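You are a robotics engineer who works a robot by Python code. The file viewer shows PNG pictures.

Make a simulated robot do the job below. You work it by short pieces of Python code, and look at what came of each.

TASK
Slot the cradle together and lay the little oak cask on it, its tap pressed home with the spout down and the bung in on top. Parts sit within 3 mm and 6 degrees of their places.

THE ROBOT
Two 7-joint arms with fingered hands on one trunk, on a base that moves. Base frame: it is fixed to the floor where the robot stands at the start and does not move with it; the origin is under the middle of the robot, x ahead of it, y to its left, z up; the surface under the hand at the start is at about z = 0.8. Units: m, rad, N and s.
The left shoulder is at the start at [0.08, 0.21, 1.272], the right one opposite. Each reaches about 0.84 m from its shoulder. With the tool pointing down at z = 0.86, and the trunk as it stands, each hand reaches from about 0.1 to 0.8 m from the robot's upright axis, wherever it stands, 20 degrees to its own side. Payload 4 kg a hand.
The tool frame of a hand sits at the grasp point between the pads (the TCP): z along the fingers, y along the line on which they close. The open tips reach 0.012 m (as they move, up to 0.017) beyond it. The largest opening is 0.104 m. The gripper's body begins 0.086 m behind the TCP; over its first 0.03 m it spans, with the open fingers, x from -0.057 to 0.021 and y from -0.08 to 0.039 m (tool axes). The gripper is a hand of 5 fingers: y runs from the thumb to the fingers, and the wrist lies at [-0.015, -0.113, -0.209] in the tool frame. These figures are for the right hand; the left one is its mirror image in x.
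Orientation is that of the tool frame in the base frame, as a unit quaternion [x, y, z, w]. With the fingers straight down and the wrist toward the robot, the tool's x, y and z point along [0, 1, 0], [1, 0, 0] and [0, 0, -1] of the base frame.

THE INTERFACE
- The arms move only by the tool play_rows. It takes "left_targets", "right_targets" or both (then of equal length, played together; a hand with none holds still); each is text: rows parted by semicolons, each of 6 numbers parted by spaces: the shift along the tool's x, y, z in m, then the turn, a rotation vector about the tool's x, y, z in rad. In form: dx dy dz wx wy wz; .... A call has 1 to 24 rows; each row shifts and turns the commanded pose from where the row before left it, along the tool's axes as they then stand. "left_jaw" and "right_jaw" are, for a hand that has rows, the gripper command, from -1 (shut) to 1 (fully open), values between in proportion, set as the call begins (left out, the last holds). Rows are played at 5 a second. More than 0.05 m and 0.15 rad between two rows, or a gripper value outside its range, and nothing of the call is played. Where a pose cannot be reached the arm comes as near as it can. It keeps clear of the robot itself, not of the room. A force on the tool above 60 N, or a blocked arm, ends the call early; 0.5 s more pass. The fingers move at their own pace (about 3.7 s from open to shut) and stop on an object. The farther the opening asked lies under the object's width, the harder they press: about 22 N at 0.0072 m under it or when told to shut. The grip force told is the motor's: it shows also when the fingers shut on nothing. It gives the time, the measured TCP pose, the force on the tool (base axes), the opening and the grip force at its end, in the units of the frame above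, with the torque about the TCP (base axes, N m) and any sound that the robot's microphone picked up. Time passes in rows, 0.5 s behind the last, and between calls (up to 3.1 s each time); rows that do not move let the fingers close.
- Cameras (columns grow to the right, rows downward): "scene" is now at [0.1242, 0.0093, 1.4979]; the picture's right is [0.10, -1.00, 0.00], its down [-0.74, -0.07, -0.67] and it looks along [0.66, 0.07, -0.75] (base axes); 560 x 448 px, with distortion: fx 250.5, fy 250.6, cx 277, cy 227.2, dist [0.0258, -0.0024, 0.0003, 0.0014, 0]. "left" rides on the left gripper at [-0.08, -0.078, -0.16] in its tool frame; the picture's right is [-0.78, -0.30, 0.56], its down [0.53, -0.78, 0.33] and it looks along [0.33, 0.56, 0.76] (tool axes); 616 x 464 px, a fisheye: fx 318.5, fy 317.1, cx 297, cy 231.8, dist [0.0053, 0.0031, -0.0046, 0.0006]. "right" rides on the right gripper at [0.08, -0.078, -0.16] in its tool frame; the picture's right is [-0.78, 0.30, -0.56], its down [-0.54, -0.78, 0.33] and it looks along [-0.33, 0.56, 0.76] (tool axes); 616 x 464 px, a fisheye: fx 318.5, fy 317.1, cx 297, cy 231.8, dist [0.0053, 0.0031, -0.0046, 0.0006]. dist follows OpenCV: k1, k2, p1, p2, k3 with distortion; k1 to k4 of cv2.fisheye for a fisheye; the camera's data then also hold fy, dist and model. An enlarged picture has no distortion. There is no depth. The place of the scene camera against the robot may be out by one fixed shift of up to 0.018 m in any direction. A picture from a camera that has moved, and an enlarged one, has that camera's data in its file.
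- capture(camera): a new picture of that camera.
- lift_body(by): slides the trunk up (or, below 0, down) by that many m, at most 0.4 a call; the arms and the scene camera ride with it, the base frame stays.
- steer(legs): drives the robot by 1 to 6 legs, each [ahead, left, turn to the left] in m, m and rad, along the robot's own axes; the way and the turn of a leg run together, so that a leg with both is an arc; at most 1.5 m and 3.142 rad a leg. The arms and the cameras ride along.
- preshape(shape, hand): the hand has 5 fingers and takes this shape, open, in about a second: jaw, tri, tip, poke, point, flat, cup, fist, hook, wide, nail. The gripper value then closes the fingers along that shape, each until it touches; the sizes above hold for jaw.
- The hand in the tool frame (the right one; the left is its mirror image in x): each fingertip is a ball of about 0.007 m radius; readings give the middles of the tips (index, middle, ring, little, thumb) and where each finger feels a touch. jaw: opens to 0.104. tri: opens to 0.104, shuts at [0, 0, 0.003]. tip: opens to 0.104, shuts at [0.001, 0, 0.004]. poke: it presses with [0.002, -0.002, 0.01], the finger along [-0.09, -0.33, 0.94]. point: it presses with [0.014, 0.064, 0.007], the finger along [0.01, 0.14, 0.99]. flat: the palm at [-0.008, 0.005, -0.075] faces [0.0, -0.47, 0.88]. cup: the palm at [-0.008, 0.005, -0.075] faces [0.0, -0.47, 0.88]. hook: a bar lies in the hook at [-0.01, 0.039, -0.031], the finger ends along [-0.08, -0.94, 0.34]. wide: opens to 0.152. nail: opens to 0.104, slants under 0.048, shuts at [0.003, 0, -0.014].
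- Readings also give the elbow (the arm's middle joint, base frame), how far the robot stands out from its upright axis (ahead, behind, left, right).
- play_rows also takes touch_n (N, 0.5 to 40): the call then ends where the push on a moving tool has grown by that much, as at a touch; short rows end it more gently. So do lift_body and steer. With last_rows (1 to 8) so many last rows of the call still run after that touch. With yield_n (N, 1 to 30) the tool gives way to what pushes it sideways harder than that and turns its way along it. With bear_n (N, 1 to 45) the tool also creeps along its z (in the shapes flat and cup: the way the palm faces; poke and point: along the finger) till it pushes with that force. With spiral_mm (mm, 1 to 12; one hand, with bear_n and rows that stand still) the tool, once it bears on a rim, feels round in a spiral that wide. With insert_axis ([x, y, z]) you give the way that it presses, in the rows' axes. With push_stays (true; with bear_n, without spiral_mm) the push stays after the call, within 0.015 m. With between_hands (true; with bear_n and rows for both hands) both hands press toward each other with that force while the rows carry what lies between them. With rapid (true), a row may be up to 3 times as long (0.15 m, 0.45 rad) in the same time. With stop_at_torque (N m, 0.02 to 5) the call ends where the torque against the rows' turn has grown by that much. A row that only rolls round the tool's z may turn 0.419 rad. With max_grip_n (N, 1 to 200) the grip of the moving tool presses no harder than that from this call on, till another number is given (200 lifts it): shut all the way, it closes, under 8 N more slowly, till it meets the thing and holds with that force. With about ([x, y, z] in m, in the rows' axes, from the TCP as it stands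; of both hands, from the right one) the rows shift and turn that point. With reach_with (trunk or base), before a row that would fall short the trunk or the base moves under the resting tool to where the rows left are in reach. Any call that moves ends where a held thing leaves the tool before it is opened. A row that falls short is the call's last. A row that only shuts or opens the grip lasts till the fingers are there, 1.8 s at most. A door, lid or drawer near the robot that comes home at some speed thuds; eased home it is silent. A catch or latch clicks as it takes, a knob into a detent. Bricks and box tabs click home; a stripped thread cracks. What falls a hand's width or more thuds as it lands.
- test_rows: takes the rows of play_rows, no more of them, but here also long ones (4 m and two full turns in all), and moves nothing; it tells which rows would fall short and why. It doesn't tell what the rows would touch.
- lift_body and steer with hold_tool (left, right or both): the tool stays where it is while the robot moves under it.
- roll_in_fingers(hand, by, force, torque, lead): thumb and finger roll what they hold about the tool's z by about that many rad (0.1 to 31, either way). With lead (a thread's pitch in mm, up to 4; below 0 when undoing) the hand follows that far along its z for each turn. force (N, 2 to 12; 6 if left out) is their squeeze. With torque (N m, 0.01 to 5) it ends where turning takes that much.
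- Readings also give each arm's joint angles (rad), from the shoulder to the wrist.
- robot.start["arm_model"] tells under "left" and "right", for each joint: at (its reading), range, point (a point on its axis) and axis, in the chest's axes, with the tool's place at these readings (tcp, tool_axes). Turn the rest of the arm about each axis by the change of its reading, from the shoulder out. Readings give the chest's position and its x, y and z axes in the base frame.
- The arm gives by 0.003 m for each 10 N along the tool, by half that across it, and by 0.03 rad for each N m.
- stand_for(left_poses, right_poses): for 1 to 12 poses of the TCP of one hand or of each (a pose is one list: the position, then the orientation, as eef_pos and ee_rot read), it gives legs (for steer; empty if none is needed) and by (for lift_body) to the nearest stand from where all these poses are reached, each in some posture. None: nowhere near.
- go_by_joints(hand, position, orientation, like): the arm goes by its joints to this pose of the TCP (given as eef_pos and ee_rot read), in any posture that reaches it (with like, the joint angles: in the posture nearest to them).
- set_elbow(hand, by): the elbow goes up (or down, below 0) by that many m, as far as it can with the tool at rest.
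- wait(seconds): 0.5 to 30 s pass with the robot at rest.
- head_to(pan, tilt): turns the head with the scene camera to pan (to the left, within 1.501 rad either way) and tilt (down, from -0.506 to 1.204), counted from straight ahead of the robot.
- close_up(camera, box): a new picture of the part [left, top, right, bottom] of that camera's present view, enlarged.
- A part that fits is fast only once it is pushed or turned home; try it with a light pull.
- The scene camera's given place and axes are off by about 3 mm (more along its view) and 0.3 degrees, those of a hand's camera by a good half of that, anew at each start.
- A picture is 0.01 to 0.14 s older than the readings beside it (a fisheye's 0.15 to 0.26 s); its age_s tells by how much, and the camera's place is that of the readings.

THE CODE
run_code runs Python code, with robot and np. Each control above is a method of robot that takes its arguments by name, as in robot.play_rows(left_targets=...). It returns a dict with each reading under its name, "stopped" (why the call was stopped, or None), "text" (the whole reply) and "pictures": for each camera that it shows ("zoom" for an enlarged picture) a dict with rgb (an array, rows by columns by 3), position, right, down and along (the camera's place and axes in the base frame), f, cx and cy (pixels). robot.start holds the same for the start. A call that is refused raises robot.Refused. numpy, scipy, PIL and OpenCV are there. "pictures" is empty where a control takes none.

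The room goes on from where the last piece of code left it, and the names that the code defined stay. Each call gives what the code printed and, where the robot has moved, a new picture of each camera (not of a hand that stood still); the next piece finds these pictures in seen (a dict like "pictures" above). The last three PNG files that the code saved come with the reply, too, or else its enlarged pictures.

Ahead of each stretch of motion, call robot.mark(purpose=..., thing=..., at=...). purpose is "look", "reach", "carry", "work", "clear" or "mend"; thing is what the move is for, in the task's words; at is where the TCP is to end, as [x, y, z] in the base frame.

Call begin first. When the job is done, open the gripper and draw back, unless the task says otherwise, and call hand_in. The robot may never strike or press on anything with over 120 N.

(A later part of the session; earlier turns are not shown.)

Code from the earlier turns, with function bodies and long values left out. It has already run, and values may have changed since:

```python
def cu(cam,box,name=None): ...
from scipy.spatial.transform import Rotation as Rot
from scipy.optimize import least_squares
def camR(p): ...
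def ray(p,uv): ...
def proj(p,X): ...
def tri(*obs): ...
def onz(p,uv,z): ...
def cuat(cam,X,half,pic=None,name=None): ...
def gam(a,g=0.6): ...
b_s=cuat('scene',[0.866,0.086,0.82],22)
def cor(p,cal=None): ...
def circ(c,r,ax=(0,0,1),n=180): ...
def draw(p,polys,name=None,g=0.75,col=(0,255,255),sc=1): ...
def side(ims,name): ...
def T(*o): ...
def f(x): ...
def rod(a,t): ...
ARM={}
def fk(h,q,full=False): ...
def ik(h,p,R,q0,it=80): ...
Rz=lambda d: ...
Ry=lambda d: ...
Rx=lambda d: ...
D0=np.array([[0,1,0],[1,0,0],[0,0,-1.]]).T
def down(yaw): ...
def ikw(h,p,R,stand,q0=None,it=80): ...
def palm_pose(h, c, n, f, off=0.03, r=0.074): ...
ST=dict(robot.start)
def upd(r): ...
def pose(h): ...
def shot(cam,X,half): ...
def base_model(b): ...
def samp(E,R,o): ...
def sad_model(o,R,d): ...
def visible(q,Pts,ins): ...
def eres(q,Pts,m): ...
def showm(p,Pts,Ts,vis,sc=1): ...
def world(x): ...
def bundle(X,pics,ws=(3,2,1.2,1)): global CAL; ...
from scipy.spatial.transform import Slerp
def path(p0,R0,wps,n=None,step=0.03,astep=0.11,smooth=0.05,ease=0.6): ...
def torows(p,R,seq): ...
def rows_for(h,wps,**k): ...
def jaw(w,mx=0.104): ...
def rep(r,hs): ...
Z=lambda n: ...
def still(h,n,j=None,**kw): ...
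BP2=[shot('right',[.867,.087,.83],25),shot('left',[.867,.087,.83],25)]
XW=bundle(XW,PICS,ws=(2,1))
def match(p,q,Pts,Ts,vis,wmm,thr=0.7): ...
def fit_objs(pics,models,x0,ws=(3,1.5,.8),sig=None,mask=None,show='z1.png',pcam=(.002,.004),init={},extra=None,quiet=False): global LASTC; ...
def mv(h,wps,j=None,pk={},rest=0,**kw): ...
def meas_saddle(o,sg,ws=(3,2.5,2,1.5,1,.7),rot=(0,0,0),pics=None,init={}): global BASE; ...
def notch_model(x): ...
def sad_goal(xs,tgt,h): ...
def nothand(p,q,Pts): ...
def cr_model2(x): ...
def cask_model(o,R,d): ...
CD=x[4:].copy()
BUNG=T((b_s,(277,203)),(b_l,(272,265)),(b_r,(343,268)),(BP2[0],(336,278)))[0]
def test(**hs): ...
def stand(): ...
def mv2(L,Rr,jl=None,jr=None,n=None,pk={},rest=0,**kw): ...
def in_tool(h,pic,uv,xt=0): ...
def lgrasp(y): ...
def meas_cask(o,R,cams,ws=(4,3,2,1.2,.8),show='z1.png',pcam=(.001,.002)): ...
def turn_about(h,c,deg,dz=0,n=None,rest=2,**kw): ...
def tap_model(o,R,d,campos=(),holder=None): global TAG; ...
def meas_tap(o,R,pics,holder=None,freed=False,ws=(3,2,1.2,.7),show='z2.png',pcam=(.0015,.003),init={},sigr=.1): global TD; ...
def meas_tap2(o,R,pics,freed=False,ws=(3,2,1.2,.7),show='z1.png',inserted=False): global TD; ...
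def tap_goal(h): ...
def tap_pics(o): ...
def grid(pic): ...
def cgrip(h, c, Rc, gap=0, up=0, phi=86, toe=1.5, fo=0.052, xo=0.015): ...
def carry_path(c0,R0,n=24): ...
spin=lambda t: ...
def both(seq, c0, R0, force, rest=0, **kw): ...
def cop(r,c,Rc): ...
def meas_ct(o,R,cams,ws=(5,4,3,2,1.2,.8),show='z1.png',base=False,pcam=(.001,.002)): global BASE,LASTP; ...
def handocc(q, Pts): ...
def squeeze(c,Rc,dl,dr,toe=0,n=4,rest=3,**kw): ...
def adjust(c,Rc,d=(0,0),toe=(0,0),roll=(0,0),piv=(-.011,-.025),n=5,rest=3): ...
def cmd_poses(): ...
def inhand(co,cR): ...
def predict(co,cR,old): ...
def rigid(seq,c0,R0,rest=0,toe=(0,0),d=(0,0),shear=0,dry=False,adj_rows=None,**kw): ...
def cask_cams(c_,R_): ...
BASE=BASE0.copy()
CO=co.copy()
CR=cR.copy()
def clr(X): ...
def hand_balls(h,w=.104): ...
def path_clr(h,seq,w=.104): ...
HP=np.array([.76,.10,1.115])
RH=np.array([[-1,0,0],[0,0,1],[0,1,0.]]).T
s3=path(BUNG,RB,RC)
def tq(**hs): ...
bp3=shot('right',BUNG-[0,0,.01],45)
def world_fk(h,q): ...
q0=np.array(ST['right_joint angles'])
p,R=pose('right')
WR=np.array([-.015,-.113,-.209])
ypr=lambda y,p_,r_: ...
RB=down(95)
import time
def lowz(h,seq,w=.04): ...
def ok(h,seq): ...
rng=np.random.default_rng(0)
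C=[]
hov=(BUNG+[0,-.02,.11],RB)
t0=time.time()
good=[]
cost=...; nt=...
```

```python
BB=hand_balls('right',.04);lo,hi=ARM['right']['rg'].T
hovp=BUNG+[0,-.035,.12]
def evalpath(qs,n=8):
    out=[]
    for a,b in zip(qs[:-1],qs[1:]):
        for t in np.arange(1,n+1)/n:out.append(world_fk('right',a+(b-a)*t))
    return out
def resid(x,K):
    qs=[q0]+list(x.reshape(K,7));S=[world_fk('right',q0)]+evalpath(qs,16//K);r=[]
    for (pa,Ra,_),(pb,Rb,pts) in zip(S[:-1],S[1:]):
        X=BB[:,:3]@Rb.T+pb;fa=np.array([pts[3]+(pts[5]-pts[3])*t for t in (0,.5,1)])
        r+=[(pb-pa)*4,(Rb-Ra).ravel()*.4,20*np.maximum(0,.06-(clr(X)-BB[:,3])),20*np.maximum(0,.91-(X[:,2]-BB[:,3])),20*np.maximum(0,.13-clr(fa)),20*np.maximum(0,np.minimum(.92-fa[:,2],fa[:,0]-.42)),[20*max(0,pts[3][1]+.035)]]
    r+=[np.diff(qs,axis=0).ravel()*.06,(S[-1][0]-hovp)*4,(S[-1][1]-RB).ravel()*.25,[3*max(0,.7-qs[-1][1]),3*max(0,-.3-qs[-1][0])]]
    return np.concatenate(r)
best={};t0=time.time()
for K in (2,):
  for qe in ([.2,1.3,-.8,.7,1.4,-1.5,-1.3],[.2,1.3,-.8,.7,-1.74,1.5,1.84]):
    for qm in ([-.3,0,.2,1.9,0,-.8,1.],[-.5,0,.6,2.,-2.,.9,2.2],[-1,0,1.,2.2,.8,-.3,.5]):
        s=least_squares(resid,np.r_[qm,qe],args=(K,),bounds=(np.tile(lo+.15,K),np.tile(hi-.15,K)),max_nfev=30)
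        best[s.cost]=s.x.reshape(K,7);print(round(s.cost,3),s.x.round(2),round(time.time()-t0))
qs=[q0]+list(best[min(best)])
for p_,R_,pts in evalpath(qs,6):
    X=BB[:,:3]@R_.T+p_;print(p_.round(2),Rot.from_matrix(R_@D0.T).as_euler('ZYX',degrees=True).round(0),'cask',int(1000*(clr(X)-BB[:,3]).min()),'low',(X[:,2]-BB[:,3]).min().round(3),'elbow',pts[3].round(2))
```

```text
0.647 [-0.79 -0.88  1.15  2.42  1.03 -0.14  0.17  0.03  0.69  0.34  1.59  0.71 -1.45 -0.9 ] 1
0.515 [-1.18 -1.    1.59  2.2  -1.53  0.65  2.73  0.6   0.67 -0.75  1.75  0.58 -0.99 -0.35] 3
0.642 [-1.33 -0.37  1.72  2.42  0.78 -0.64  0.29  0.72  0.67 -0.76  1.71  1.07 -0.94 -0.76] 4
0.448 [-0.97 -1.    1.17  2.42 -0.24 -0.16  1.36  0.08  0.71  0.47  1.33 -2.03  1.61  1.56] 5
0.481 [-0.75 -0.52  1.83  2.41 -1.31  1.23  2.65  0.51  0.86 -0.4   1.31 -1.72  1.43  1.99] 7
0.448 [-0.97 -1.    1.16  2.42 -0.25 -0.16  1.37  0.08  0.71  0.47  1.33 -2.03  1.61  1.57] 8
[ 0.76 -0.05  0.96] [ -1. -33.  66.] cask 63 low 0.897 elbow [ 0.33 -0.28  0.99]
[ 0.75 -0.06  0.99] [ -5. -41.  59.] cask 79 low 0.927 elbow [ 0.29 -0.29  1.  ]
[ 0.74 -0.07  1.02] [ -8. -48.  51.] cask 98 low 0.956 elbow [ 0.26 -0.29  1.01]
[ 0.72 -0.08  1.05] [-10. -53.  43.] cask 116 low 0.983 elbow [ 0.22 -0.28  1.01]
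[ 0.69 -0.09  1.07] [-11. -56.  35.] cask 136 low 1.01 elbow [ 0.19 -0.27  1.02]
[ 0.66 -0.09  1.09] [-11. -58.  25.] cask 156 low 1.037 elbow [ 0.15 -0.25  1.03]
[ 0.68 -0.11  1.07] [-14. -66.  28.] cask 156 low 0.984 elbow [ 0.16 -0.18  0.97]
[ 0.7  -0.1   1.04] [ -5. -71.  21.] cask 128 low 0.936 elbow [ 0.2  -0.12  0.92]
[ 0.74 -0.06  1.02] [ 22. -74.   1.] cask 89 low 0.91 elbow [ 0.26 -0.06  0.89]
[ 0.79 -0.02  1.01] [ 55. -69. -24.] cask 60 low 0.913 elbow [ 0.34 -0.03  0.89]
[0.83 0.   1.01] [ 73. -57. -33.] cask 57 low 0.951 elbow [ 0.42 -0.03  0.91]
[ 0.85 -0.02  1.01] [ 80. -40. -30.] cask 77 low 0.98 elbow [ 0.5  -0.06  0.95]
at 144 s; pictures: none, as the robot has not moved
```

```python
p,R=pose('right');sl=Slerp([0,1],Rot.from_matrix([R,RB]))
for w in ([.53,-.2,1.0],[.55,-.17,1.0],[.54,-.17,1.04]):
  for t in (.0,.15,.3):
   for ex in (0,-20):
    Rw=Ry(ex)@sl(t).as_matrix();pw=np.array(w)-Rw@WR
    s=path(p,R,[(pw,Rw)],n=7)
    def f(q):
        p_,R_,pts=world_fk('right',q);return np.r_[(p_-pw)*10,(R_-Rw).ravel()*3,q[2]]
    q=least_squares(f,[.5,-.05,0,2,-1.7,1.3,2.5]).x
    qq=q.copy();mgs=[]
    for p_,R_ in path(pw,Rw,[(BUNG+[0,-.03,.11],RB),(BUNG,None)],n=10):
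        qq,e,mg=ikw('right',p_,R_,stand(),qq,14);mgs.append(mg)
    print(w,t,ex,pw.round(2),min(path_clr('right',s,.04)),round(lowz('right',s),3),ok('right',s),q.round(2),round(min(mgs),2),qq.round(2))
```

```text
[0.53, -0.2, 1.0] 0.0 0 [0.64 0.01 1.  ] 24 0.87 True [ 0.61  0.01  0.    1.89 -1.56  1.55  2.96] 0.11 [ 0.04  1.27 -0.92  0.23 -1.61  1.42  1.52]
[0.53, -0.2, 1.0] 0.0 -20 [0.63 0.01 1.04] 30 0.87 True [ 0.61  0.01  0.    1.89 -1.35  1.52  2.67] 0.19 [ 0.05  1.27 -0.94  0.23 -1.59  1.41  1.52]
[0.53, -0.2, 1.0] 0.15 0 [0.6  0.03 0.97] 4 0.87 True [ 0.61  0.01 -0.    1.89 -1.59  1.72  2.77] 0.19 [ 0.05  1.27 -0.93  0.23 -1.6   1.42  1.52]
[0.53, -0.2, 1.0] 0.15 -20 [0.61 0.03 1.  ] 18 0.869 True [ 0.61  0.01 -0.    1.89 -1.44  1.68  2.47] 0.19 [ 0.05  1.27 -0.94  0.23 -1.59  1.42  1.52]
[0.53, -0.2, 1.0] 0.3 0 [0.57 0.03 0.94] -3 0.869 True [ 0.61  0.01  0.    1.89 -1.66  1.89  2.56] 0.13 [ 0.05  1.27 -0.95  0.23 -1.58  1.41  1.52]
[0.53, -0.2, 1.0] 0.3 -20 [0.59 0.03 0.96] 0 0.868 True [ 0.61  0.01 -0.    1.89 -1.55  1.82  2.26] 0.19 [ 0.05  1.27 -0.93  0.23 -1.6   1.42  1.52]
[0.55, -0.17, 1.0] 0.0 0 [0.66 0.04 1.  ] 1 0.87 True [ 0.47  0.01  0.    1.88 -1.6   1.41  2.96] 0.11 [ 0.04  1.27 -0.88  0.23 -1.65  1.42  1.52]
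[0.55, -0.17, 1.0] 0.0 -20 [0.65 0.04 1.04] 12 0.87 True [ 0.47  0.01 -0.    1.88 -1.4   1.39  2.64] 0.19 [ 0.04  1.27 -0.9   0.23 -1.63  1.42  1.52]
[0.55, -0.17, 1.0] 0.15 0 [0.62 0.06 0.97] -8 0.87 True [ 0.47  0.02 -0.    1.88 -1.63  1.59  2.77] 0.19 [ 0.04  1.27 -0.89  0.23 -1.64  1.42  1.52]
[0.55, -0.17, 1.0] 0.15 -20 [0.63 0.06 1.  ] -4 0.869 True [ 0.47  0.02  0.    1.88 -1.48  1.55  2.46] 0.19 [ 0.04  1.27 -0.9   0.23 -1.63  1.42  1.52]
[0.55, -0.17, 1.0] 0.3 0 [0.59 0.06 0.94] -9 0.869 True [ 0.47  0.02 -0.    1.88 -1.7   1.76  2.57] 0.19 [ 0.04  1.27 -0.9   0.23 -1.62  1.42  1.52]
[0.55, -0.17, 1.0] 0.3 -20 [0.61 0.06 0.96] -8 0.868 True [ 0.47  0.02 -0.    1.88 -1.59  1.69  2.26] 0.19 [ 0.04  1.27 -0.89  0.23 -1.64  1.42  1.52]
[0.54, -0.17, 1.04] 0.0 0 [0.65 0.04 1.04] 16 0.874 True [ 0.49  0.05  0.    1.99 -1.62  1.44  3.11] 0.0 [ 0.04  1.27 -0.9   0.23 -1.63  1.42  1.52]
[0.54, -0.17, 1.04] 0.0 -20 [0.64 0.04 1.08] 22 0.874 True [ 0.49  0.05  0.    1.99 -1.42  1.38  2.79] 0.19 [ 0.05  1.27 -0.93  0.23 -1.6   1.42  1.52]
[0.54, -0.17, 1.04] 0.15 0 [0.61 0.06 1.01] 3 0.874 True [ 0.49  0.05 -0.    1.99 -1.62  1.62  2.92] 0.14 [ 0.04  1.27 -0.92  0.23 -1.61  1.42  1.52]
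[0.54, -0.17, 1.04] 0.15 -20 [0.62 0.06 1.04] 11 0.873 True [ 0.49  0.05 -0.    1.99 -1.48  1.55  2.61] 0.19 [ 0.04  1.27 -0.92  0.23 -1.61  1.42  1.52]
[0.54, -0.17, 1.04] 0.3 0 [0.58 0.06 0.98] -8 0.873 True [ 0.49  0.05 -0.    1.99 -1.66  1.8   2.73] 0.19 [ 0.05  1.27 -0.94  0.23 -1.59  1.42  1.52]
[0.54, -0.17, 1.04] 0.3 -20 [0.6  0.06 1.  ] -1 0.872 True [ 0.49  0.05  0.    1.99 -1.57  1.71  2.42] 0.19 [ 0.04  1.27 -0.92  0.23 -1.61  1.42  1.52]
at 144 s; pictures: scene
```

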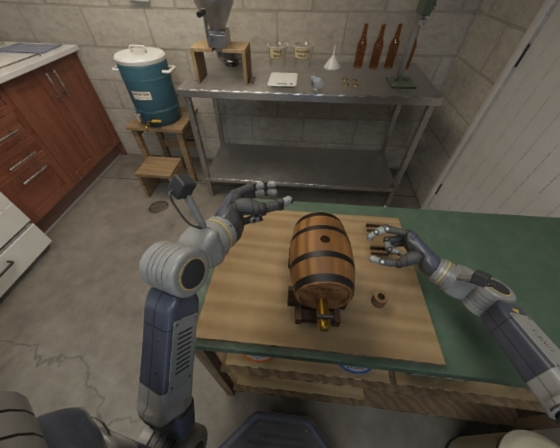

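```python
def short(r):return r['stopped'] is not None or any('out of reach' in k for k in r)
Rw=Rz(-12)@Ry(-20)@R;pw=np.array([.51,-.225,1.005])-Rw@WR
s=path(p,R,[(pw,Rw)],n=7);print(pw,path_clr('right',s,.04),lowz('right',s))
assert ok('right',s) and min(path_clr('right',s,.04))>45
robot.mark(purpose='mend',thing='bung (arm at a joint end on the way to it)',at=pw.tolist())
r=mv('right',[(pw,Rw)],pk=dict(n=7))
assert not short(r)
r=upd(robot.set_elbow(hand='right',by=-(r['right_elbow'][2]-.882)));rep(r,['right'])
```

```text
[ 0.6521 -0.0378  1.0426] [47, 46, 49, 55, 64, 76, 85] 0.8709444603022798
t 146.4 stopped: None
right [ 0.6533 -0.0372  1.0435] ypr [ -6.92 -43.67  70.69] F [-0.2, 0.4, 0.0] T [0.0, 0.02, 0.03] w 0.0408 grip 0.1
   tips [[0.0092, 0.027, 0.0042], [-0.0085, 0.0275, 0.0028], [-0.0249, -0.0075, -0.0549], [-0.0356, -0.0088, -0.062], [0.0007, -0.0275, 0.0023]] q [-1.133, -0.764, 1.3, 1.911, -0.583, 0.784, 2.211] elbow [0.2105, -0.2356, 0.9718]
   right joints allow a turn about the tool's z of : [0.524, -1.745]
t 148.1 stopped: None
right [ 0.6535 -0.0372  1.0433] ypr [ -6.81 -43.57  70.83] F [0.4, -0.5, 0.6] T [0.0, 0.01, 0.01] w 0.0408 grip 0.1
   tips [[0.0092, 0.027, 0.0042], [-0.0085, 0.0275, 0.0028], [-0.0249, -0.0075, -0.0549], [-0.0356, -0.0088, -0.062], [0.0007, -0.0275, 0.0023]] q [-1.019, -0.086, 1.698, 1.908, -1.316, 1.351, 2.658] elbow [0.2881, -0.0596, 0.8855]
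at 148 s; pictures: scene, right
```

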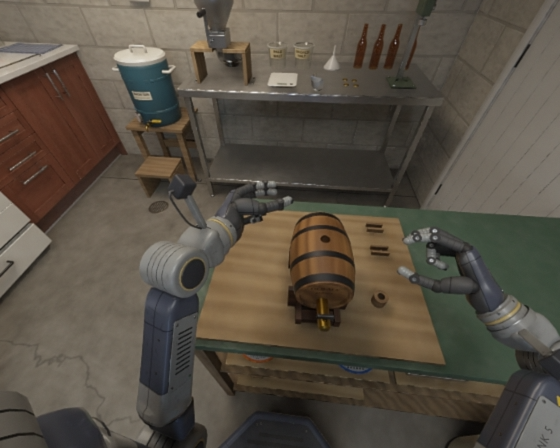

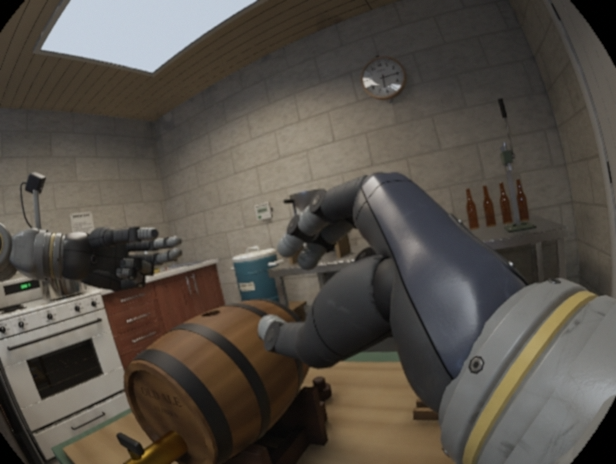

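```python
p,R=pose('right');sl=Slerp([0,1],Rot.from_matrix([R,RB]))
R1=sl(.15).as_matrix();R2=sl(.7).as_matrix()
W1=[(np.array([.64,-.2,1.07])-R1@WR,R1)]
W2=[(np.array([.845,.02,.99]),R2),(BUNG+[.003,-.012,.085],RB),(BUNG+[0,0,.032],None,1.5)]
s1=path(p,R,W1,n=6);s2=path(*W1[0],W2,n=15)
print(W1[0][0],path_clr('right',s1+s2,.04))
tq(right=s1+s2+[(BUNG-[0,0,.005],RB)])
tq(right=s1+s2[2::3]+[(BUNG,RB)]+s3[2::3]+[(HP,RH)])
```

```text
[0.7505 0.0108 1.0745] [80, 74, 70, 68, 68, 69, 66, 62, 58, 56, 55, 47, 40, 36, 34, 39, 38, 37, 36, 35, 34]
    right hand would fall short: row 8, 9, 10, 11, 12, 13, 14, 15, 16, 17, 18, 19, 20, 21, 22 (row 8: joint 1, 2 at its end (1 is at the shoulder); short by 0.011 m and 0.07 rad; another posture of the ar
    right hand would fall short: row 7, 8, 9, 10, 11, 12, 13, 14, 15, 16, 17, 18, 19 (row 7: joint 1 at its end (1 is at the shoulder); short by 0.028 m and 0.209 rad; another posture of the arm reaches t
at 148 s; pictures: scene
```

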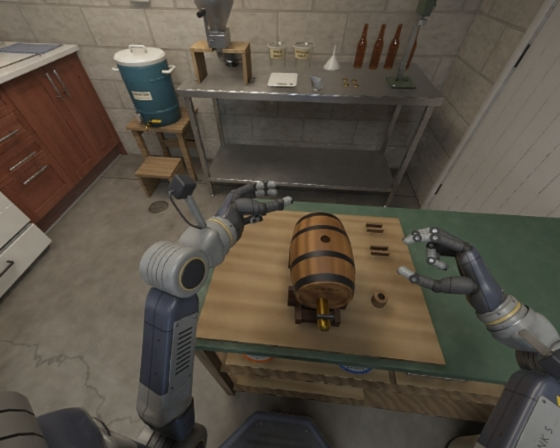

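```python
q0=np.array(ST['right_joint angles'])
for w,t,q3 in (([.7,-.2,1.08],.3,-.3),([.76,-.19,1.1],.45,-.4),([.8,-.18,1.14],.6,-.5),([.8,-.18,1.14],.6,-.9)):
    Rw=sl(t).as_matrix();pw=np.array(w)-Rw@WR
    def f(q):
        p_,R_,pts=world_fk('right',q);return np.r_[(p_-pw)*10,(R_-Rw).ravel()*3,q[2]-q3]
    q1=least_squares(f,[.5,.6,q3,1.6,-1.7,1.3,2.3]).x;print(w,pw.round(3),q1.round(2))
    for p_,R_,pts in evalpath([q0,q1],6):
        X=BB[:,:3]@R_.T+p_;print('   ',p_.round(2),'cask',int(1000*(clr(X)-BB[:,3]).min()),'low',(X[:,2]-BB[:,3]).min().round(3),'elbow',pts[3].round(2))
```

```text
[0.7, -0.2, 1.08] [0.778 0.022 1.045] [ 0.57  0.62 -0.3   1.43 -1.51  1.39  2.5 ]
    [ 0.67 -0.01  1.04] cask 55 low 0.922 elbow [ 0.31 -0.03  0.88]
    [0.69 0.02 1.05] cask 42 low 0.921 elbow [ 0.34 -0.02  0.89]
    [0.72 0.04 1.07] cask 46 low 0.94 elbow [ 0.38 -0.02  0.89]
    [0.74 0.05 1.09] cask 55 low 0.97 elbow [ 0.41 -0.05  0.9 ]
    [0.76 0.05 1.08] cask 54 low 1.0 elbow [ 0.44 -0.09  0.91]
    [0.78 0.02 1.05] cask 48 low 1.016 elbow [ 0.45 -0.14  0.93]
[0.76, -0.19, 1.1] [0.806 0.03  1.023] [ 0.53  0.83 -0.4   1.19 -1.52  1.48  2.32]
    [0.67 0.   1.04] cask 43 low 0.913 elbow [ 0.31 -0.03  0.88]
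    [0.7  0.04 1.05] cask 27 low 0.913 elbow [ 0.35 -0.01  0.89]
    [0.73 0.07 1.08] cask 38 low 0.939 elbow [ 0.4  -0.02  0.9 ]
    [0.76 0.09 1.09] cask 50 low 0.98 elbow [ 0.45 -0.05  0.92]
    [0.79 0.08 1.07] cask 43 low 1.018 elbow [ 0.48 -0.1   0.94]
    [0.81 0.03 1.02] cask 42 low 0.995 elbow [ 0.49 -0.16  0.97]
[0.8, -0.18, 1.14] [0.819 0.025 1.021] [ 0.5   1.02 -0.5   1.02 -1.54  1.58  2.19]
    [0.68 0.01 1.04] cask 34 low 0.908 elbow [ 0.32 -0.02  0.89]
    [0.71 0.07 1.06] cask 24 low 0.912 elbow [ 0.37 -0.    0.89]
    [0.74 0.11 1.09] cask 48 low 0.951 elbow [ 0.43 -0.01  0.91]
    [0.76 0.12 1.1 ] cask 63 low 1.005 elbow [ 0.48 -0.04  0.93]
    [0.79 0.1  1.08] cask 47 low 1.046 elbow [ 0.52 -0.1   0.97]
    [0.82 0.03 1.02] cask 47 low 0.996 elbow [ 0.53 -0.18  1.01]
[0.8, -0.18, 1.14] [0.819 0.025 1.021] [ 0.66  1.14 -0.9   1.02 -1.21  1.4   2.15]
    [0.68 0.02 1.06] cask 44 low 0.912 elbow [ 0.32 -0.02  0.89]
    [0.71 0.08 1.1 ] cask 63 low 0.931 elbow [ 0.38 -0.    0.9 ]
    [0.73 0.12 1.15] cask 80 low 0.985 elbow [ 0.45 -0.02  0.92]
    [0.75 0.15 1.16] cask 113 low 1.044 elbow [ 0.5  -0.07  0.95]
    [0.79 0.13 1.11] cask 78 low 1.078 elbow [ 0.53 -0.14  0.99]
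    [0.82 0.03 1.02] cask 47 low 0.996 elbow [ 0.52 -0.23  1.05]
at 148 s; pictures: none, as the robot has not moved
```

```python
Rw=sl(.25).as_matrix();pw=np.array([.675,-.235,1.08])-Rw@WR;q3=-.2
q1=least_squares(f,[.5,.6,q3,1.6,-1.7,1.3,2.3]).x;print(pw,q1.round(2))
cl=[int(1000*(clr(BB[:,:3]@R_.T+p_)-BB[:,3]).min()) for p_,R_,_ in evalpath([q0,q1],8)];print(cl);assert min(cl)>50
robot.mark(purpose='reach',thing='bung',at=(BUNG-[0,0,.001]).tolist())
r=upd(robot.go_by_joints(hand='right',position=pw.tolist(),orientation=Rot.from_matrix(Rw).as_quat().tolist(),like=q1.tolist()));rep(r,['right'])
p,R=pose('right');sl=Slerp([0,1],Rot.from_matrix([R,RB]))
W2=[(np.array([.845,.02,.99]),sl(.65).as_matrix()),(BUNG+[.003,-.012,.085],RB),(BUNG+[0,0,.032],None,1.5)]
s2=path(p,R,W2,n=16);print(path_clr('right',s2,.04))
tq(right=s2+[(BUNG-[0,0,.005],RB)])
tq(right=s2[2::3]+[(BUNG,RB)]+s3[2::3]+[(HP,RH)])
```

```text
[ 0.7636 -0.0151  1.0587] [ 0.61  0.59 -0.2   1.47 -1.49  1.46  2.55]
[66, 54, 51, 57, 65, 72, 76, 80]
t 151.9 stopped: None
right [ 0.7634 -0.0159  1.0591] ypr [ 27.97 -45.19  42.74] F [0.0, -0.4, 0.6] T [0.02, 0.01, -0.01] w 0.0408 grip 0.0
   tips [[0.0092, 0.027, 0.0042], [-0.0085, 0.0275, 0.0028], [-0.0249, -0.0075, -0.0549], [-0.0356, -0.0088, -0.062], [0.0007, -0.0275, 0.0023]] q [0.635, 0.583, -0.225, 1.487, -1.478, 1.452, 2.553] elbow [0.432, -0.1421, 0.9221]
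[79, 75, 72, 69, 61, 50, 41, 36, 33, 36, 37, 39, 36, 36, 35, 34]
    every row is in reach
    every row is in reach
at 152 s; pictures: scene, right
```

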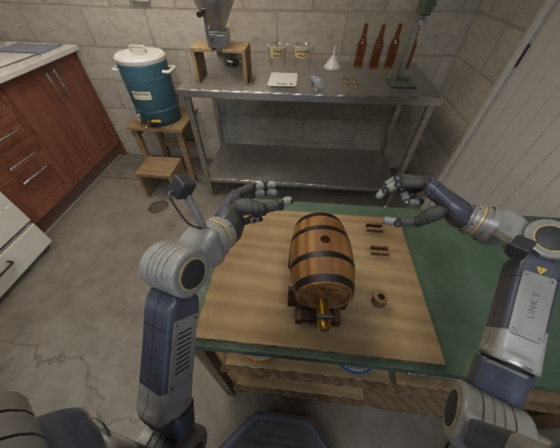

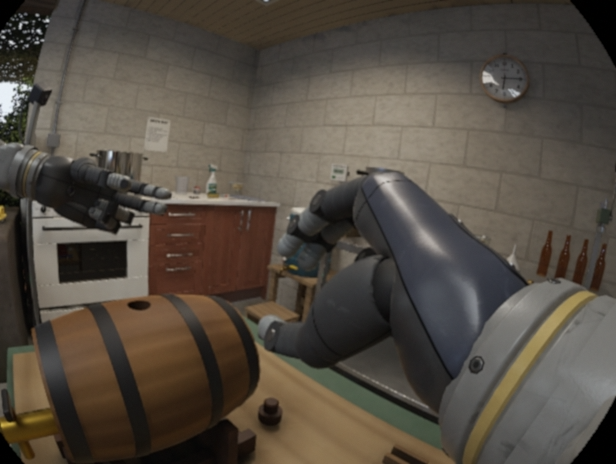

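```python
side_pic=shot('right',CO+[0.02,-.05,-.03],135);bp4=shot('right',BUNG-[0,0,.015],25)
r=mv('right',W2,pk=dict(n=16),rest=2)
assert not short(r)
BD=np.array([.008,.01,.002,.016,.016,.031,.034])  # tip radius, plug radius, chamfer, plug length, head radius, head edge, whole length
def bung_model(o,R,d,campos):
    # origin at the plug's tip, z from the head toward the tip
    rt,rp,ch,Lp,rh,Lh,Lt=d;Ps=[];Ts=[]
    def ring(z,r,n):
        t=np.linspace(0,2*np.pi,n,endpoint=False)
        Ps.append(np.stack([r*np.cos(t),r*np.sin(t),0*t+z],1));Ts.append(np.stack([-np.sin(t),np.cos(t),0*t],1))
    ring(0,rt,16);ring(-ch,rp,20);ring(-Lp+.0001,rp+.0001,16);ring(-Lp,rh,28);ring(-Lh,rh,28)
    tag=[-1]*sum(len(a) for a in Ps)
    for i,cp_ in enumerate(campos):
        v=(cp_-o)@R;v[2]=0;D=np.linalg.norm(v);v/=D;w=np.cross([0,0,1],v)
        for za,zb,r_ in ((-ch-.002,-Lp+.002,rp),(-Lp-.002,-Lh+.002,rh)):
            for s in (-1,1):
                e=r_*(v*r_/D+s*w*np.sqrt(max(0,1-(r_/D)**2)))
                Ps.append(e+np.outer(np.linspace(za,zb,5),[0,0,1]));Ts.append(np.tile([0,0,1.],(5,1)));tag+=[i]*5
    def inside(X):
        u=(X-o)@R;r=np.hypot(u[...,0],u[...,1]);z=u[...,2]
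        return ((r<np.minimum(rp,rt+(rp-rt)*(-z)/ch)-1e-4)&(z<0)&(z>-Lp-.001))|((r<rh-1e-4)&(z<-Lp)&(z>-Lh))
    global TAG;TAG=np.array(tag)
    return np.vstack(Ps)@R.T+o,np.vstack(Ts)@R.T,[inside]
def meas_bung(o,R,pics,freed=False,ws=(3,2,1.2,.7),sigr=.2,pcam=(.0007,.0015),show='z1.png',cask=False):
    global BD
    cps=[cor(p)['position'] for p in pics]
    for i,p in enumerate(pics):p['i']=i
    rot=lambda x:R@Rot.from_rotvec([x[3],x[4],0]).as_matrix()
    def mod(x):
        m=bung_model(x[:3],rot(x),x[5:] if freed else BD,cps)
        if not cask:return m
        c=cask_model(CO,CR,CD);return np.vstack([m[0],c[0],c[0][-20:]]),np.vstack([m[1],c[1],c[1][-20:]]),m[2]+c[2]
    def mk(p,q,Pts):
        n=len(TAG);return np.r_[((TAG==-1)|(TAG==p['i']))&nothand(p,q,Pts[:n]),~handocc(q,Pts[n:]) if cask else []].astype(bool)
    x=fit_objs(pics,mod,np.r_[o,0,0,BD if freed else []],ws=ws,pcam=pcam,mask=mk,sig=np.r_[.005,.005,.005,sigr,sigr,[.002]*7 if freed else []],show=show)
    if freed:BD=x[5:].copy();print(BD)
    print('bung tip',x[:3],'axis',rot(x)[:,2]);return x[:3],rot(x)
bp5=shot('right',BUNG-[0,0,.012],42)
bo,bR=meas_bung(BUNG,np.eye(3),[bp5,dict(bp3,key='r3'),dict(bp4,key='r4'),dict(BP2[1]),dict(b_s)],freed=True,sigr=.003)
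print(pose('right')[0])
```

```text
t 156.3 stopped: None
right [0.8657 0.0886 0.8758] ypr [94.59 -0.01  0.34] F [-0.1, -0.3, -0.2] T [0.0, 0.01, -0.03] w 0.0408 grip 0.0
   tips [[0.0092, 0.027, 0.0042], [-0.0085, 0.0275, 0.0028], [-0.0249, -0.0075, -0.0549], [-0.0356, -0.0088, -0.062], [0.0007, -0.0275, 0.0023]] q [0.084, 1.253, -0.726, 0.389, -1.815, 1.503, 1.632] elbow [0.5955, -0.0861, 1.0736]
   left_mean force : [0.1, 0.3, -0.23]
   right_mean force : [0.13, 0.17, 0.15]
   right joints allow a turn about the tool's z of : [1.047, 0.0]
fit [(3, 0.23), (78, 0.14), (100, 0.11), (98, 0.09), (101, 0.12)]
   left shift(world) [-0.2 -0.1 -0. ] [ 0.3  0.1 -0.3]
   r3 shift(world) [-0.8  0.1 -0.4] [-0.5  1.1  1. ]
   r4 shift(world) [ 0.7 -0.2  0.3] [-0.2 -1.  -1. ]
   right shift(world) [0.2 0.2 0.2] [ 0.2 -0.2 -0. ]
   scene shift(world) [ 0.  0. -0.] [-0.  -0.1  0.1]
[0.0099 0.0098 0.     0.0144 0.016  0.0292 0.034 ]
bung tip [0.8652 0.0877 0.8429] axis [-0.0005  0.0004  1.    ]
[0.8657 0.0886 0.8758]
at 156 s; pictures: scene, right, z1.png, z1b.png
```

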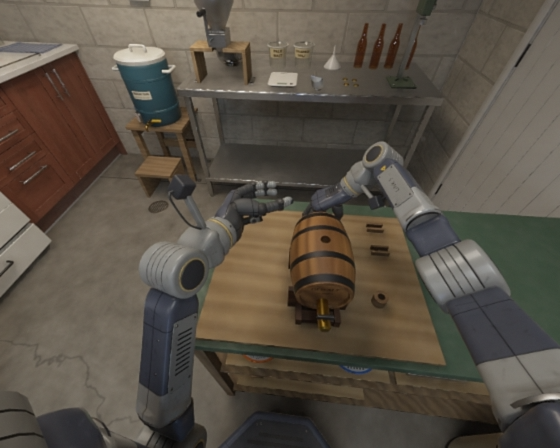

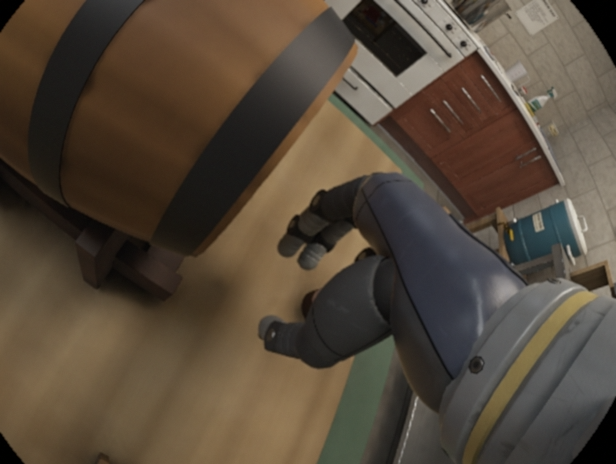

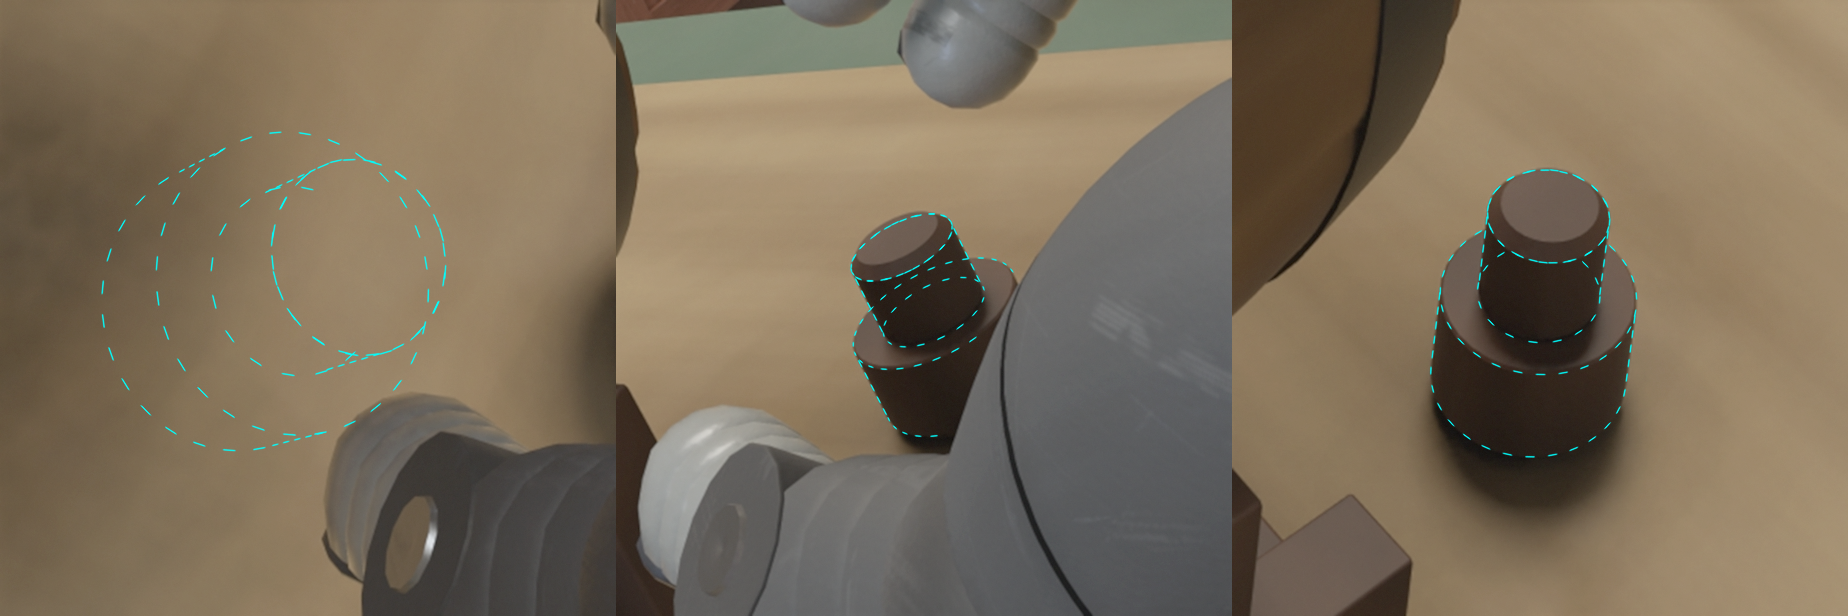

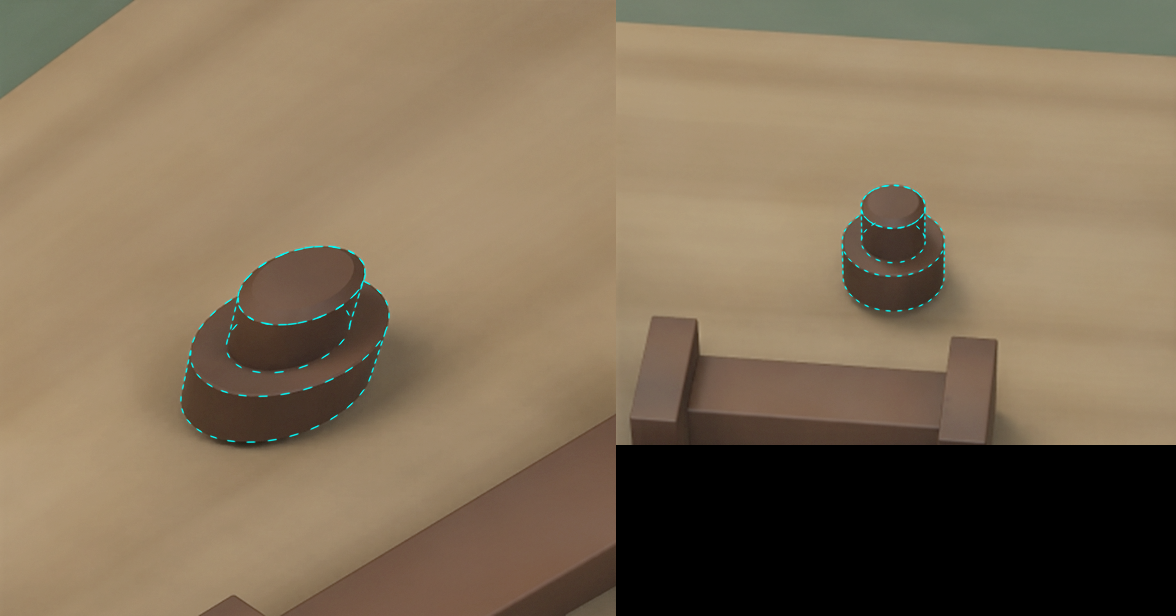

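```python
print(r['text'])
full=dict(robot.capture(camera='right')['pictures']['right'],cam='right')
print(onz(cor(full),(308,300),.82),proj(cor(full),BUNG))
a=cu('right',[255,250,365,360]);a['cam']='right'
b=shot('left',[.88,.088,.83],60)
c=cask_model(CO,CR,CD);bm=base_model(np.r_[BASE,XW[3:10]]);Pq=np.vstack([c[0],bm[0]]);Tq=np.vstack([c[1],bm[1]])
side([showm(full,Pq,Tq,visible(cor(full),Pq,c[2]+[bm[2]])),gam(a['rgb'],.6),gam(b['rgb'],.6)],'z1.png')
```

```text
clock: 156.3
left_eef_pos: [0.7413, 0.202, 1.0923]
left_ee_rot: [0.262, 0.677, -0.428, 0.539]
left_contact_force: [0.6, -1.0, 0.8]
left_mean force: [0.1, 0.3, -0.23]
left_torque: [0.05, 0.0, 0.0]
left_gripper_width: 0.0554
left_finger_force: 0.1
left_shape: tri
left_fingertips: [[-0.009, 0.0352, 0.0043], [0.0089, 0.0344, 0.004], [0.0256, -0.0079, -0.0545], [0.0369, -0.0085, -0.0618], [-0.0003, -0.0356, 0.0038]]
left_joint angles: [-0.613, 0.218, 0.442, 2.218, 0.229, -1.101, 1.536]
left_elbow: [0.3521, 0.3353, 0.8875]
right_eef_pos: [0.8657, 0.0886, 0.8758]
right_ee_rot: [-0.04, 0.999, 0.0, -0.003]
right_contact_force: [-0.1, -0.3, -0.2]
right_mean force: [0.13, 0.17, 0.15]
right_torque: [0.0, 0.01, -0.03]
right_gripper_width: 0.0408
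right_finger_force: 0.0
right_shape: tri
right_fingertips: [[0.0092, 0.027, 0.0042], [-0.0085, 0.0275, 0.0028], [-0.0249, -0.0075, -0.0549], [-0.0356, -0.0088, -0.062], [0.0007, -0.0275, 0.0023]]
right_joint angles: [0.084, 1.253, -0.726, 0.389, -1.815, 1.503, 1.632]
right_elbow: [0.5955, -0.0861, 1.0736]
right joints allow a turn about the tool's z of: [1.047, 0.0]
trunk travel left (down, up): [-0.56, 0.28]
robot x, y, heading: [0.2349, 0.1613, -0.001]
stands out: [0.696, 0.27, 0.3, 0.316]
chest position: [0.2387, 0.1606, 1.1836]
chest axes: [[1.0, -0.0001, -0.0028], [0.0001, 1.0, 0.0002], [0.0028, -0.0002, 1.0]]
head pan, tilt: [0.098, 0.84]
[0.9112 0.1173 0.82  ] [[265.1644 296.5615]]
at 156 s; pictures: z1.png
```

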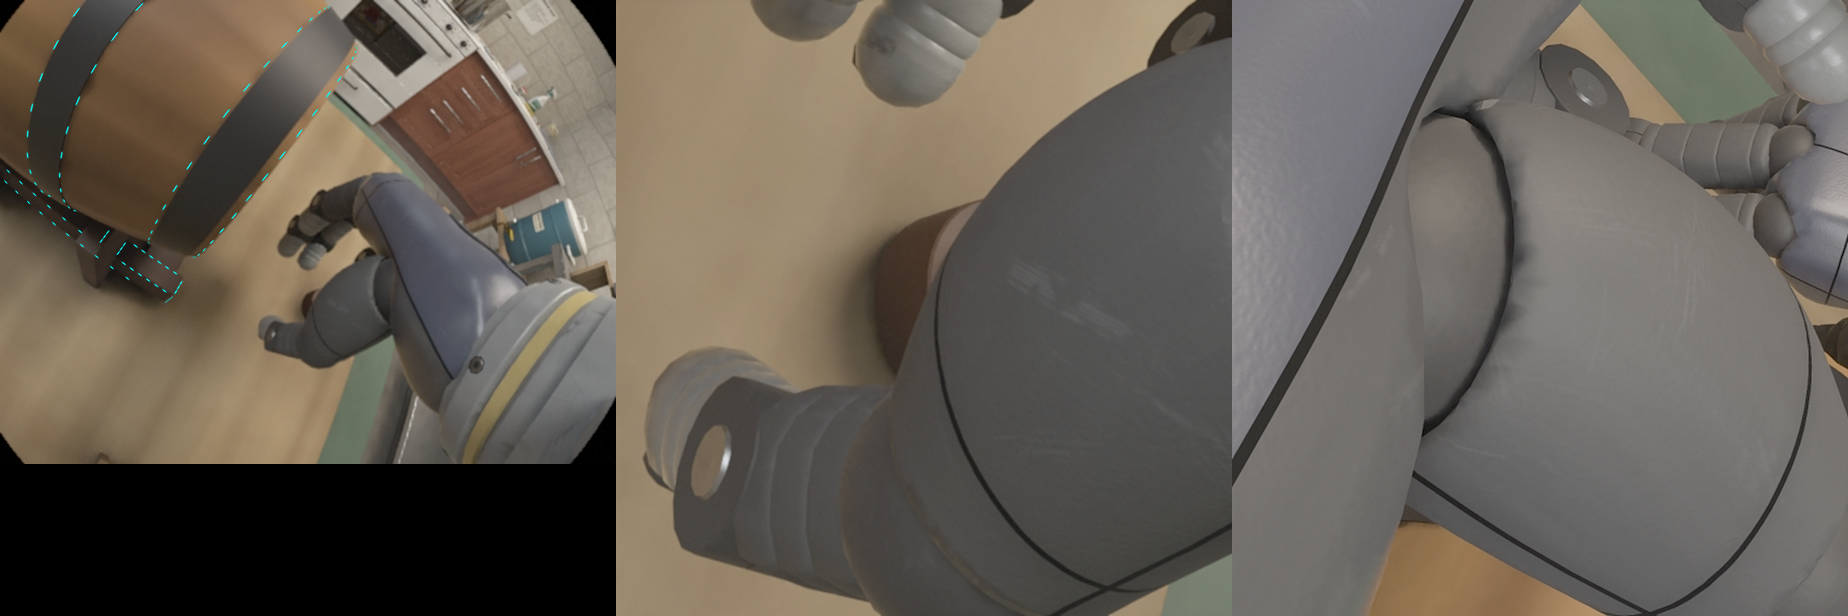

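```python
BD=np.array([.008,.0099,.0018,.0162,.016,.031,.034])
qa=cor(a)
pts_lo=[(876-616,275),(874-616,310),(880-616,345),(890-616,368),(888-616,242)];pts_hi=[(927-616,280),(932-616,245),(948-616,220),(968-616,205)]
def f(x):return [np.linalg.norm(onz(qa,uv,.8137)[:2]-x)-.016 for uv in pts_lo]+[np.linalg.norm(onz(qa,uv,.8285)[:2]-x)-.016 for uv in pts_hi]
s=least_squares(f,[.925,.125]);print(s.x,s.fun*1000)
BUNG2=np.r_[s.x,.8447]
a2=shot('right',[.5,.16,.2],90) if False else None
sp=shot('scene',[.5,.16,.2],70);sq_=shot('scene',[.92,.12,.9],40)
side([gam(sp['rgb'],.6),gam(sq_['rgb'],.6),draw(a,[circ([*s.x,z],r_) for z,r_ in ((.8137,.016),(.8285,.016),(.843,.01))])],'z1.png')
for yaw in (70,80,85,90,95):
    Rb=down(yaw);g=BUNG2-[0,0,.002]
    print(yaw,path_clr('right',[(g,Rb)],.04),(g+Rb@WR).round(3),robot.stand_for(right_poses=[list(g)+Rot.from_matrix(Rb).as_quat().tolist()])['text'])
```

```text
[0.9255 0.1179] [-0.1063 -0.2533  0.0312  0.2156  0.3347 -0.1896  0.1659 -0.0325 -0.0928]
70 [0] [0.901 0.007 1.052] legs: [[0.0, 0.0, 0.524]]
by: -0.1
80 [12] [0.921 0.004 1.052] legs: [[0.0, 0.0, 1.047]]
by: -0.1
85 [19] [0.931 0.004 1.052] legs: [[0.0, 0.0, 1.047]]
by: -0.1
90 [28] [0.94  0.005 1.052] legs: [[0.0, -0.075, 0.0], [0.0, 0.0, 1.047]]
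by: -0.1
95 [36] [0.95  0.007 1.052] legs: [[0.0, -0.075, 0.0], [0.0, 0.0, 1.047]]
by: -0.1
at 156 s; pictures: scene, z1.png
```

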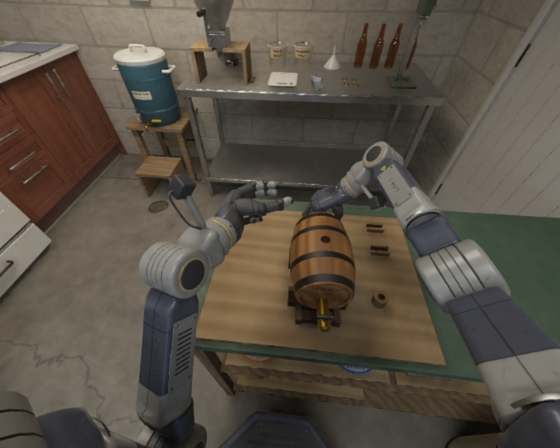

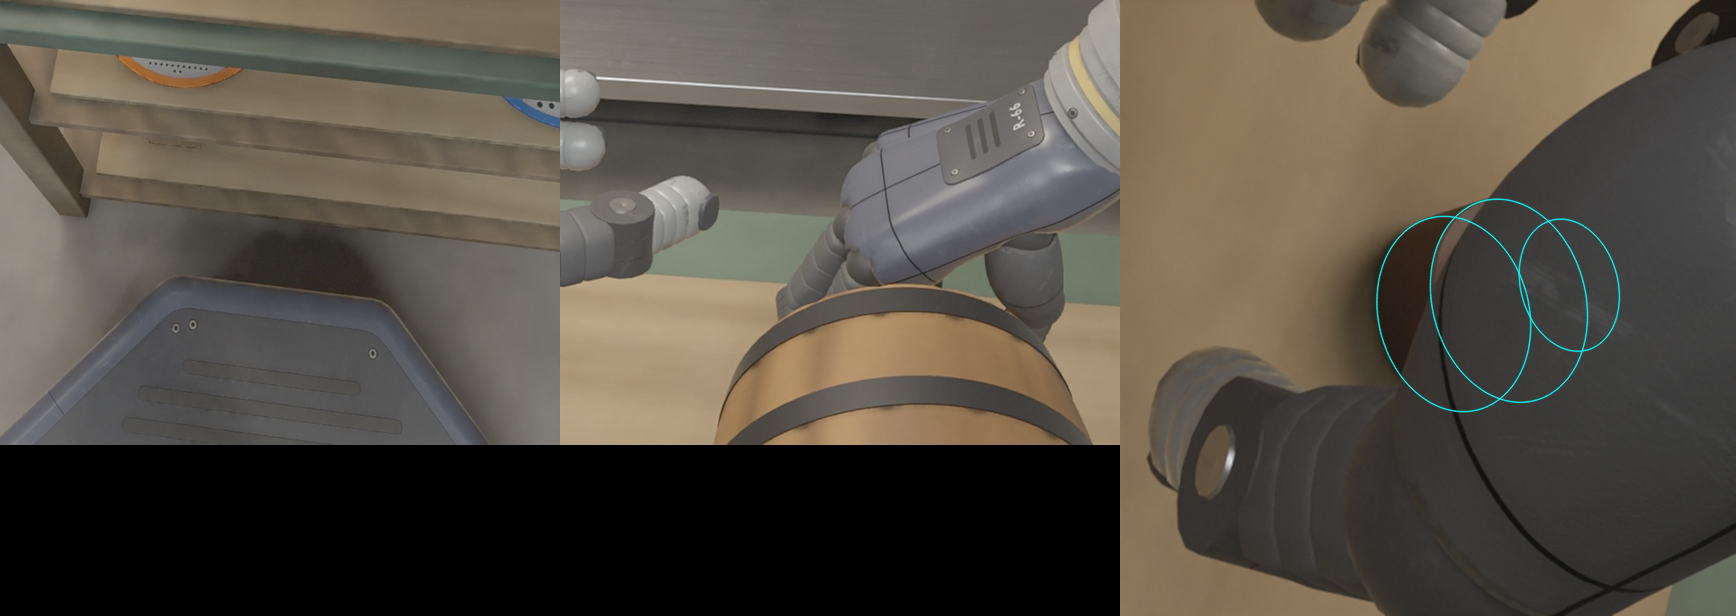

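```python
qs_=cor(sp)
print('leg foot',onz(qs_,(75,216),0))
for z in (.1,.15,.2):print(z,'base corners',onz(qs_,(172,277),z),onz(qs_,(380,299),z),'shelf edge',onz(qs_,(280,220),z))
rc=max(np.linalg.norm(onz(qs_,uv,.15)[:2]-[.239,.1606]) for uv in ((172,277),(380,299)));print(rc)
assert .239+.022+rc<onz(qs_,(280,220),.2)[0]-.015
robot.mark(purpose='mend',thing='bung (no longer where it stood)',at=(BUNG2+[0,0,.03]).tolist())
r=upd(robot.steer(legs=[[0.022,0.01,0.23]],hold_tool='both'));rep(r,['left','right']);print(r['robot x, y, heading'],r['chest position'])
RB=down(91)
tq(right=[(BUNG2+[0,0,.03],RB),(BUNG2-[0,0,.006],RB)])
```

```text
leg foot [0.5509 0.4022 0.    ]
0.1 base corners [0.4949 0.2711 0.1   ] [0.4986 0.0513 0.1   ] shelf edge [0.5572 0.1615 0.1   ]
0.15 base corners [0.4901 0.2671 0.15  ] [0.4936 0.0556 0.15  ] shelf edge [0.55   0.1617 0.15  ]
0.2 base corners [0.4853 0.2632 0.2   ] [0.4886 0.06   0.2   ] shelf edge [0.5428 0.1619 0.2   ]
0.2753802777964063
Traceback (most recent call last):
  File "code91", line 6, in <module>
    assert .239+.022+rc<onz(qs_,(280,220),.2)[0]-.015
           ^^^^^^^^^^^^^^^^^^^^^^^^^^^^^^^^^^^^^^^^^^
AssertionError
at 156 s; pictures: none, as the robot has not moved
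```

```python
robot.mark(purpose='mend',thing='bung (no longer where it stood)',at=(BUNG2+[0,0,.03]).tolist())
r=upd(robot.steer(legs=[[0.005,0.0,0.30]],hold_tool='both'));rep(r,['left','right']);print(r['robot x, y, heading'],r['chest position'])
RB=down(91)
if tq(right=[(BUNG2+[0,0,.03],RB),(BUNG2-[0,0,.006],RB)]) and not short(r):
    robot.mark(purpose='reach',thing='bung',at=(BUNG2-[0,0,.002]).tolist())
    r=mv('right',[(BUNG2+[-.02,-.018,.034],None),(BUNG2+[0,0,.028],RB)],pk=dict(n=5),rest=2)
    bo,bR=meas_bung(BUNG2,np.eye(3),[shot('right',BUNG2-[0,0,.012],42)],sigr=.003,pcam=(.0001,.0003))
```

```text
t 159.4 stopped: None
left [0.7411 0.2021 1.0922] ypr [ 31.54  17.43 -86.49] F [-0.5, -0.6, 0.3] T [0.0, 0.02, -0.01] w 0.0554 grip 0.0
   tips [[-0.009, 0.0352, 0.0043], [0.0089, 0.0344, 0.004], [0.0256, -0.0079, -0.0545], [0.0369, -0.0085, -0.0618], [-0.0003, -0.0356, 0.0038]] q [-0.752, 0.386, 0.279, 1.991, 0.215, -1.054, 1.522] elbow [0.3398, 0.3385, 0.9003]
right [0.8648 0.0896 0.8748] ypr [95.39 -0.13  0.22] F [-0.1, -0.4, -0.8] T [-0.02, 0.03, 0.01] w 0.0408 grip 0.1
   tips [[0.0092, 0.027, 0.0042], [-0.0085, 0.0275, 0.0028], [-0.0249, -0.0075, -0.0549], [-0.0356, -0.0088, -0.062], [0.0007, -0.0275, 0.0023]] q [0.618, 1.009, -0.712, 0.929, -1.902, 1.635, 1.812] elbow [0.6116, -0.1026, 1.0114]
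[0.2383, 0.1627, 0.305] [0.2455, 0.1599, 1.1829]
    every row is in reach
t 161.4 stopped: None
right [0.9265 0.1191 0.8737] ypr [91.03 -0.23 -0.  ] F [0.2, -0.6, 0.1] T [-0.03, -0.01, 0.02] w 0.0408 grip 0.1
   tips [[0.0092, 0.027, 0.0042], [-0.0085, 0.0275, 0.0028], [-0.0249, -0.0075, -0.0549], [-0.0356, -0.0088, -0.062], [0.0007, -0.0275, 0.0023]] q [0.433, 1.187, -0.689, 0.524, -1.871, 1.491, 1.73] elbow [0.6511, -0.0668, 1.0572]
   left_mean force : [-0.02, 0.04, 0.19]
   right_mean force : [-0.08, -0.04, 0.29]
   right joints allow a turn about the tool's z of : [1.047, -0.175]
fit [(98, 0.07)]
   right shift(world) [-0. -0.  0.] [ 0. -0. -0.]
bung tip [0.9257 0.1186 0.8446] axis [0.0001 0.0012 1.    ]
at 161 s; pictures: scene, right, z1.png
```

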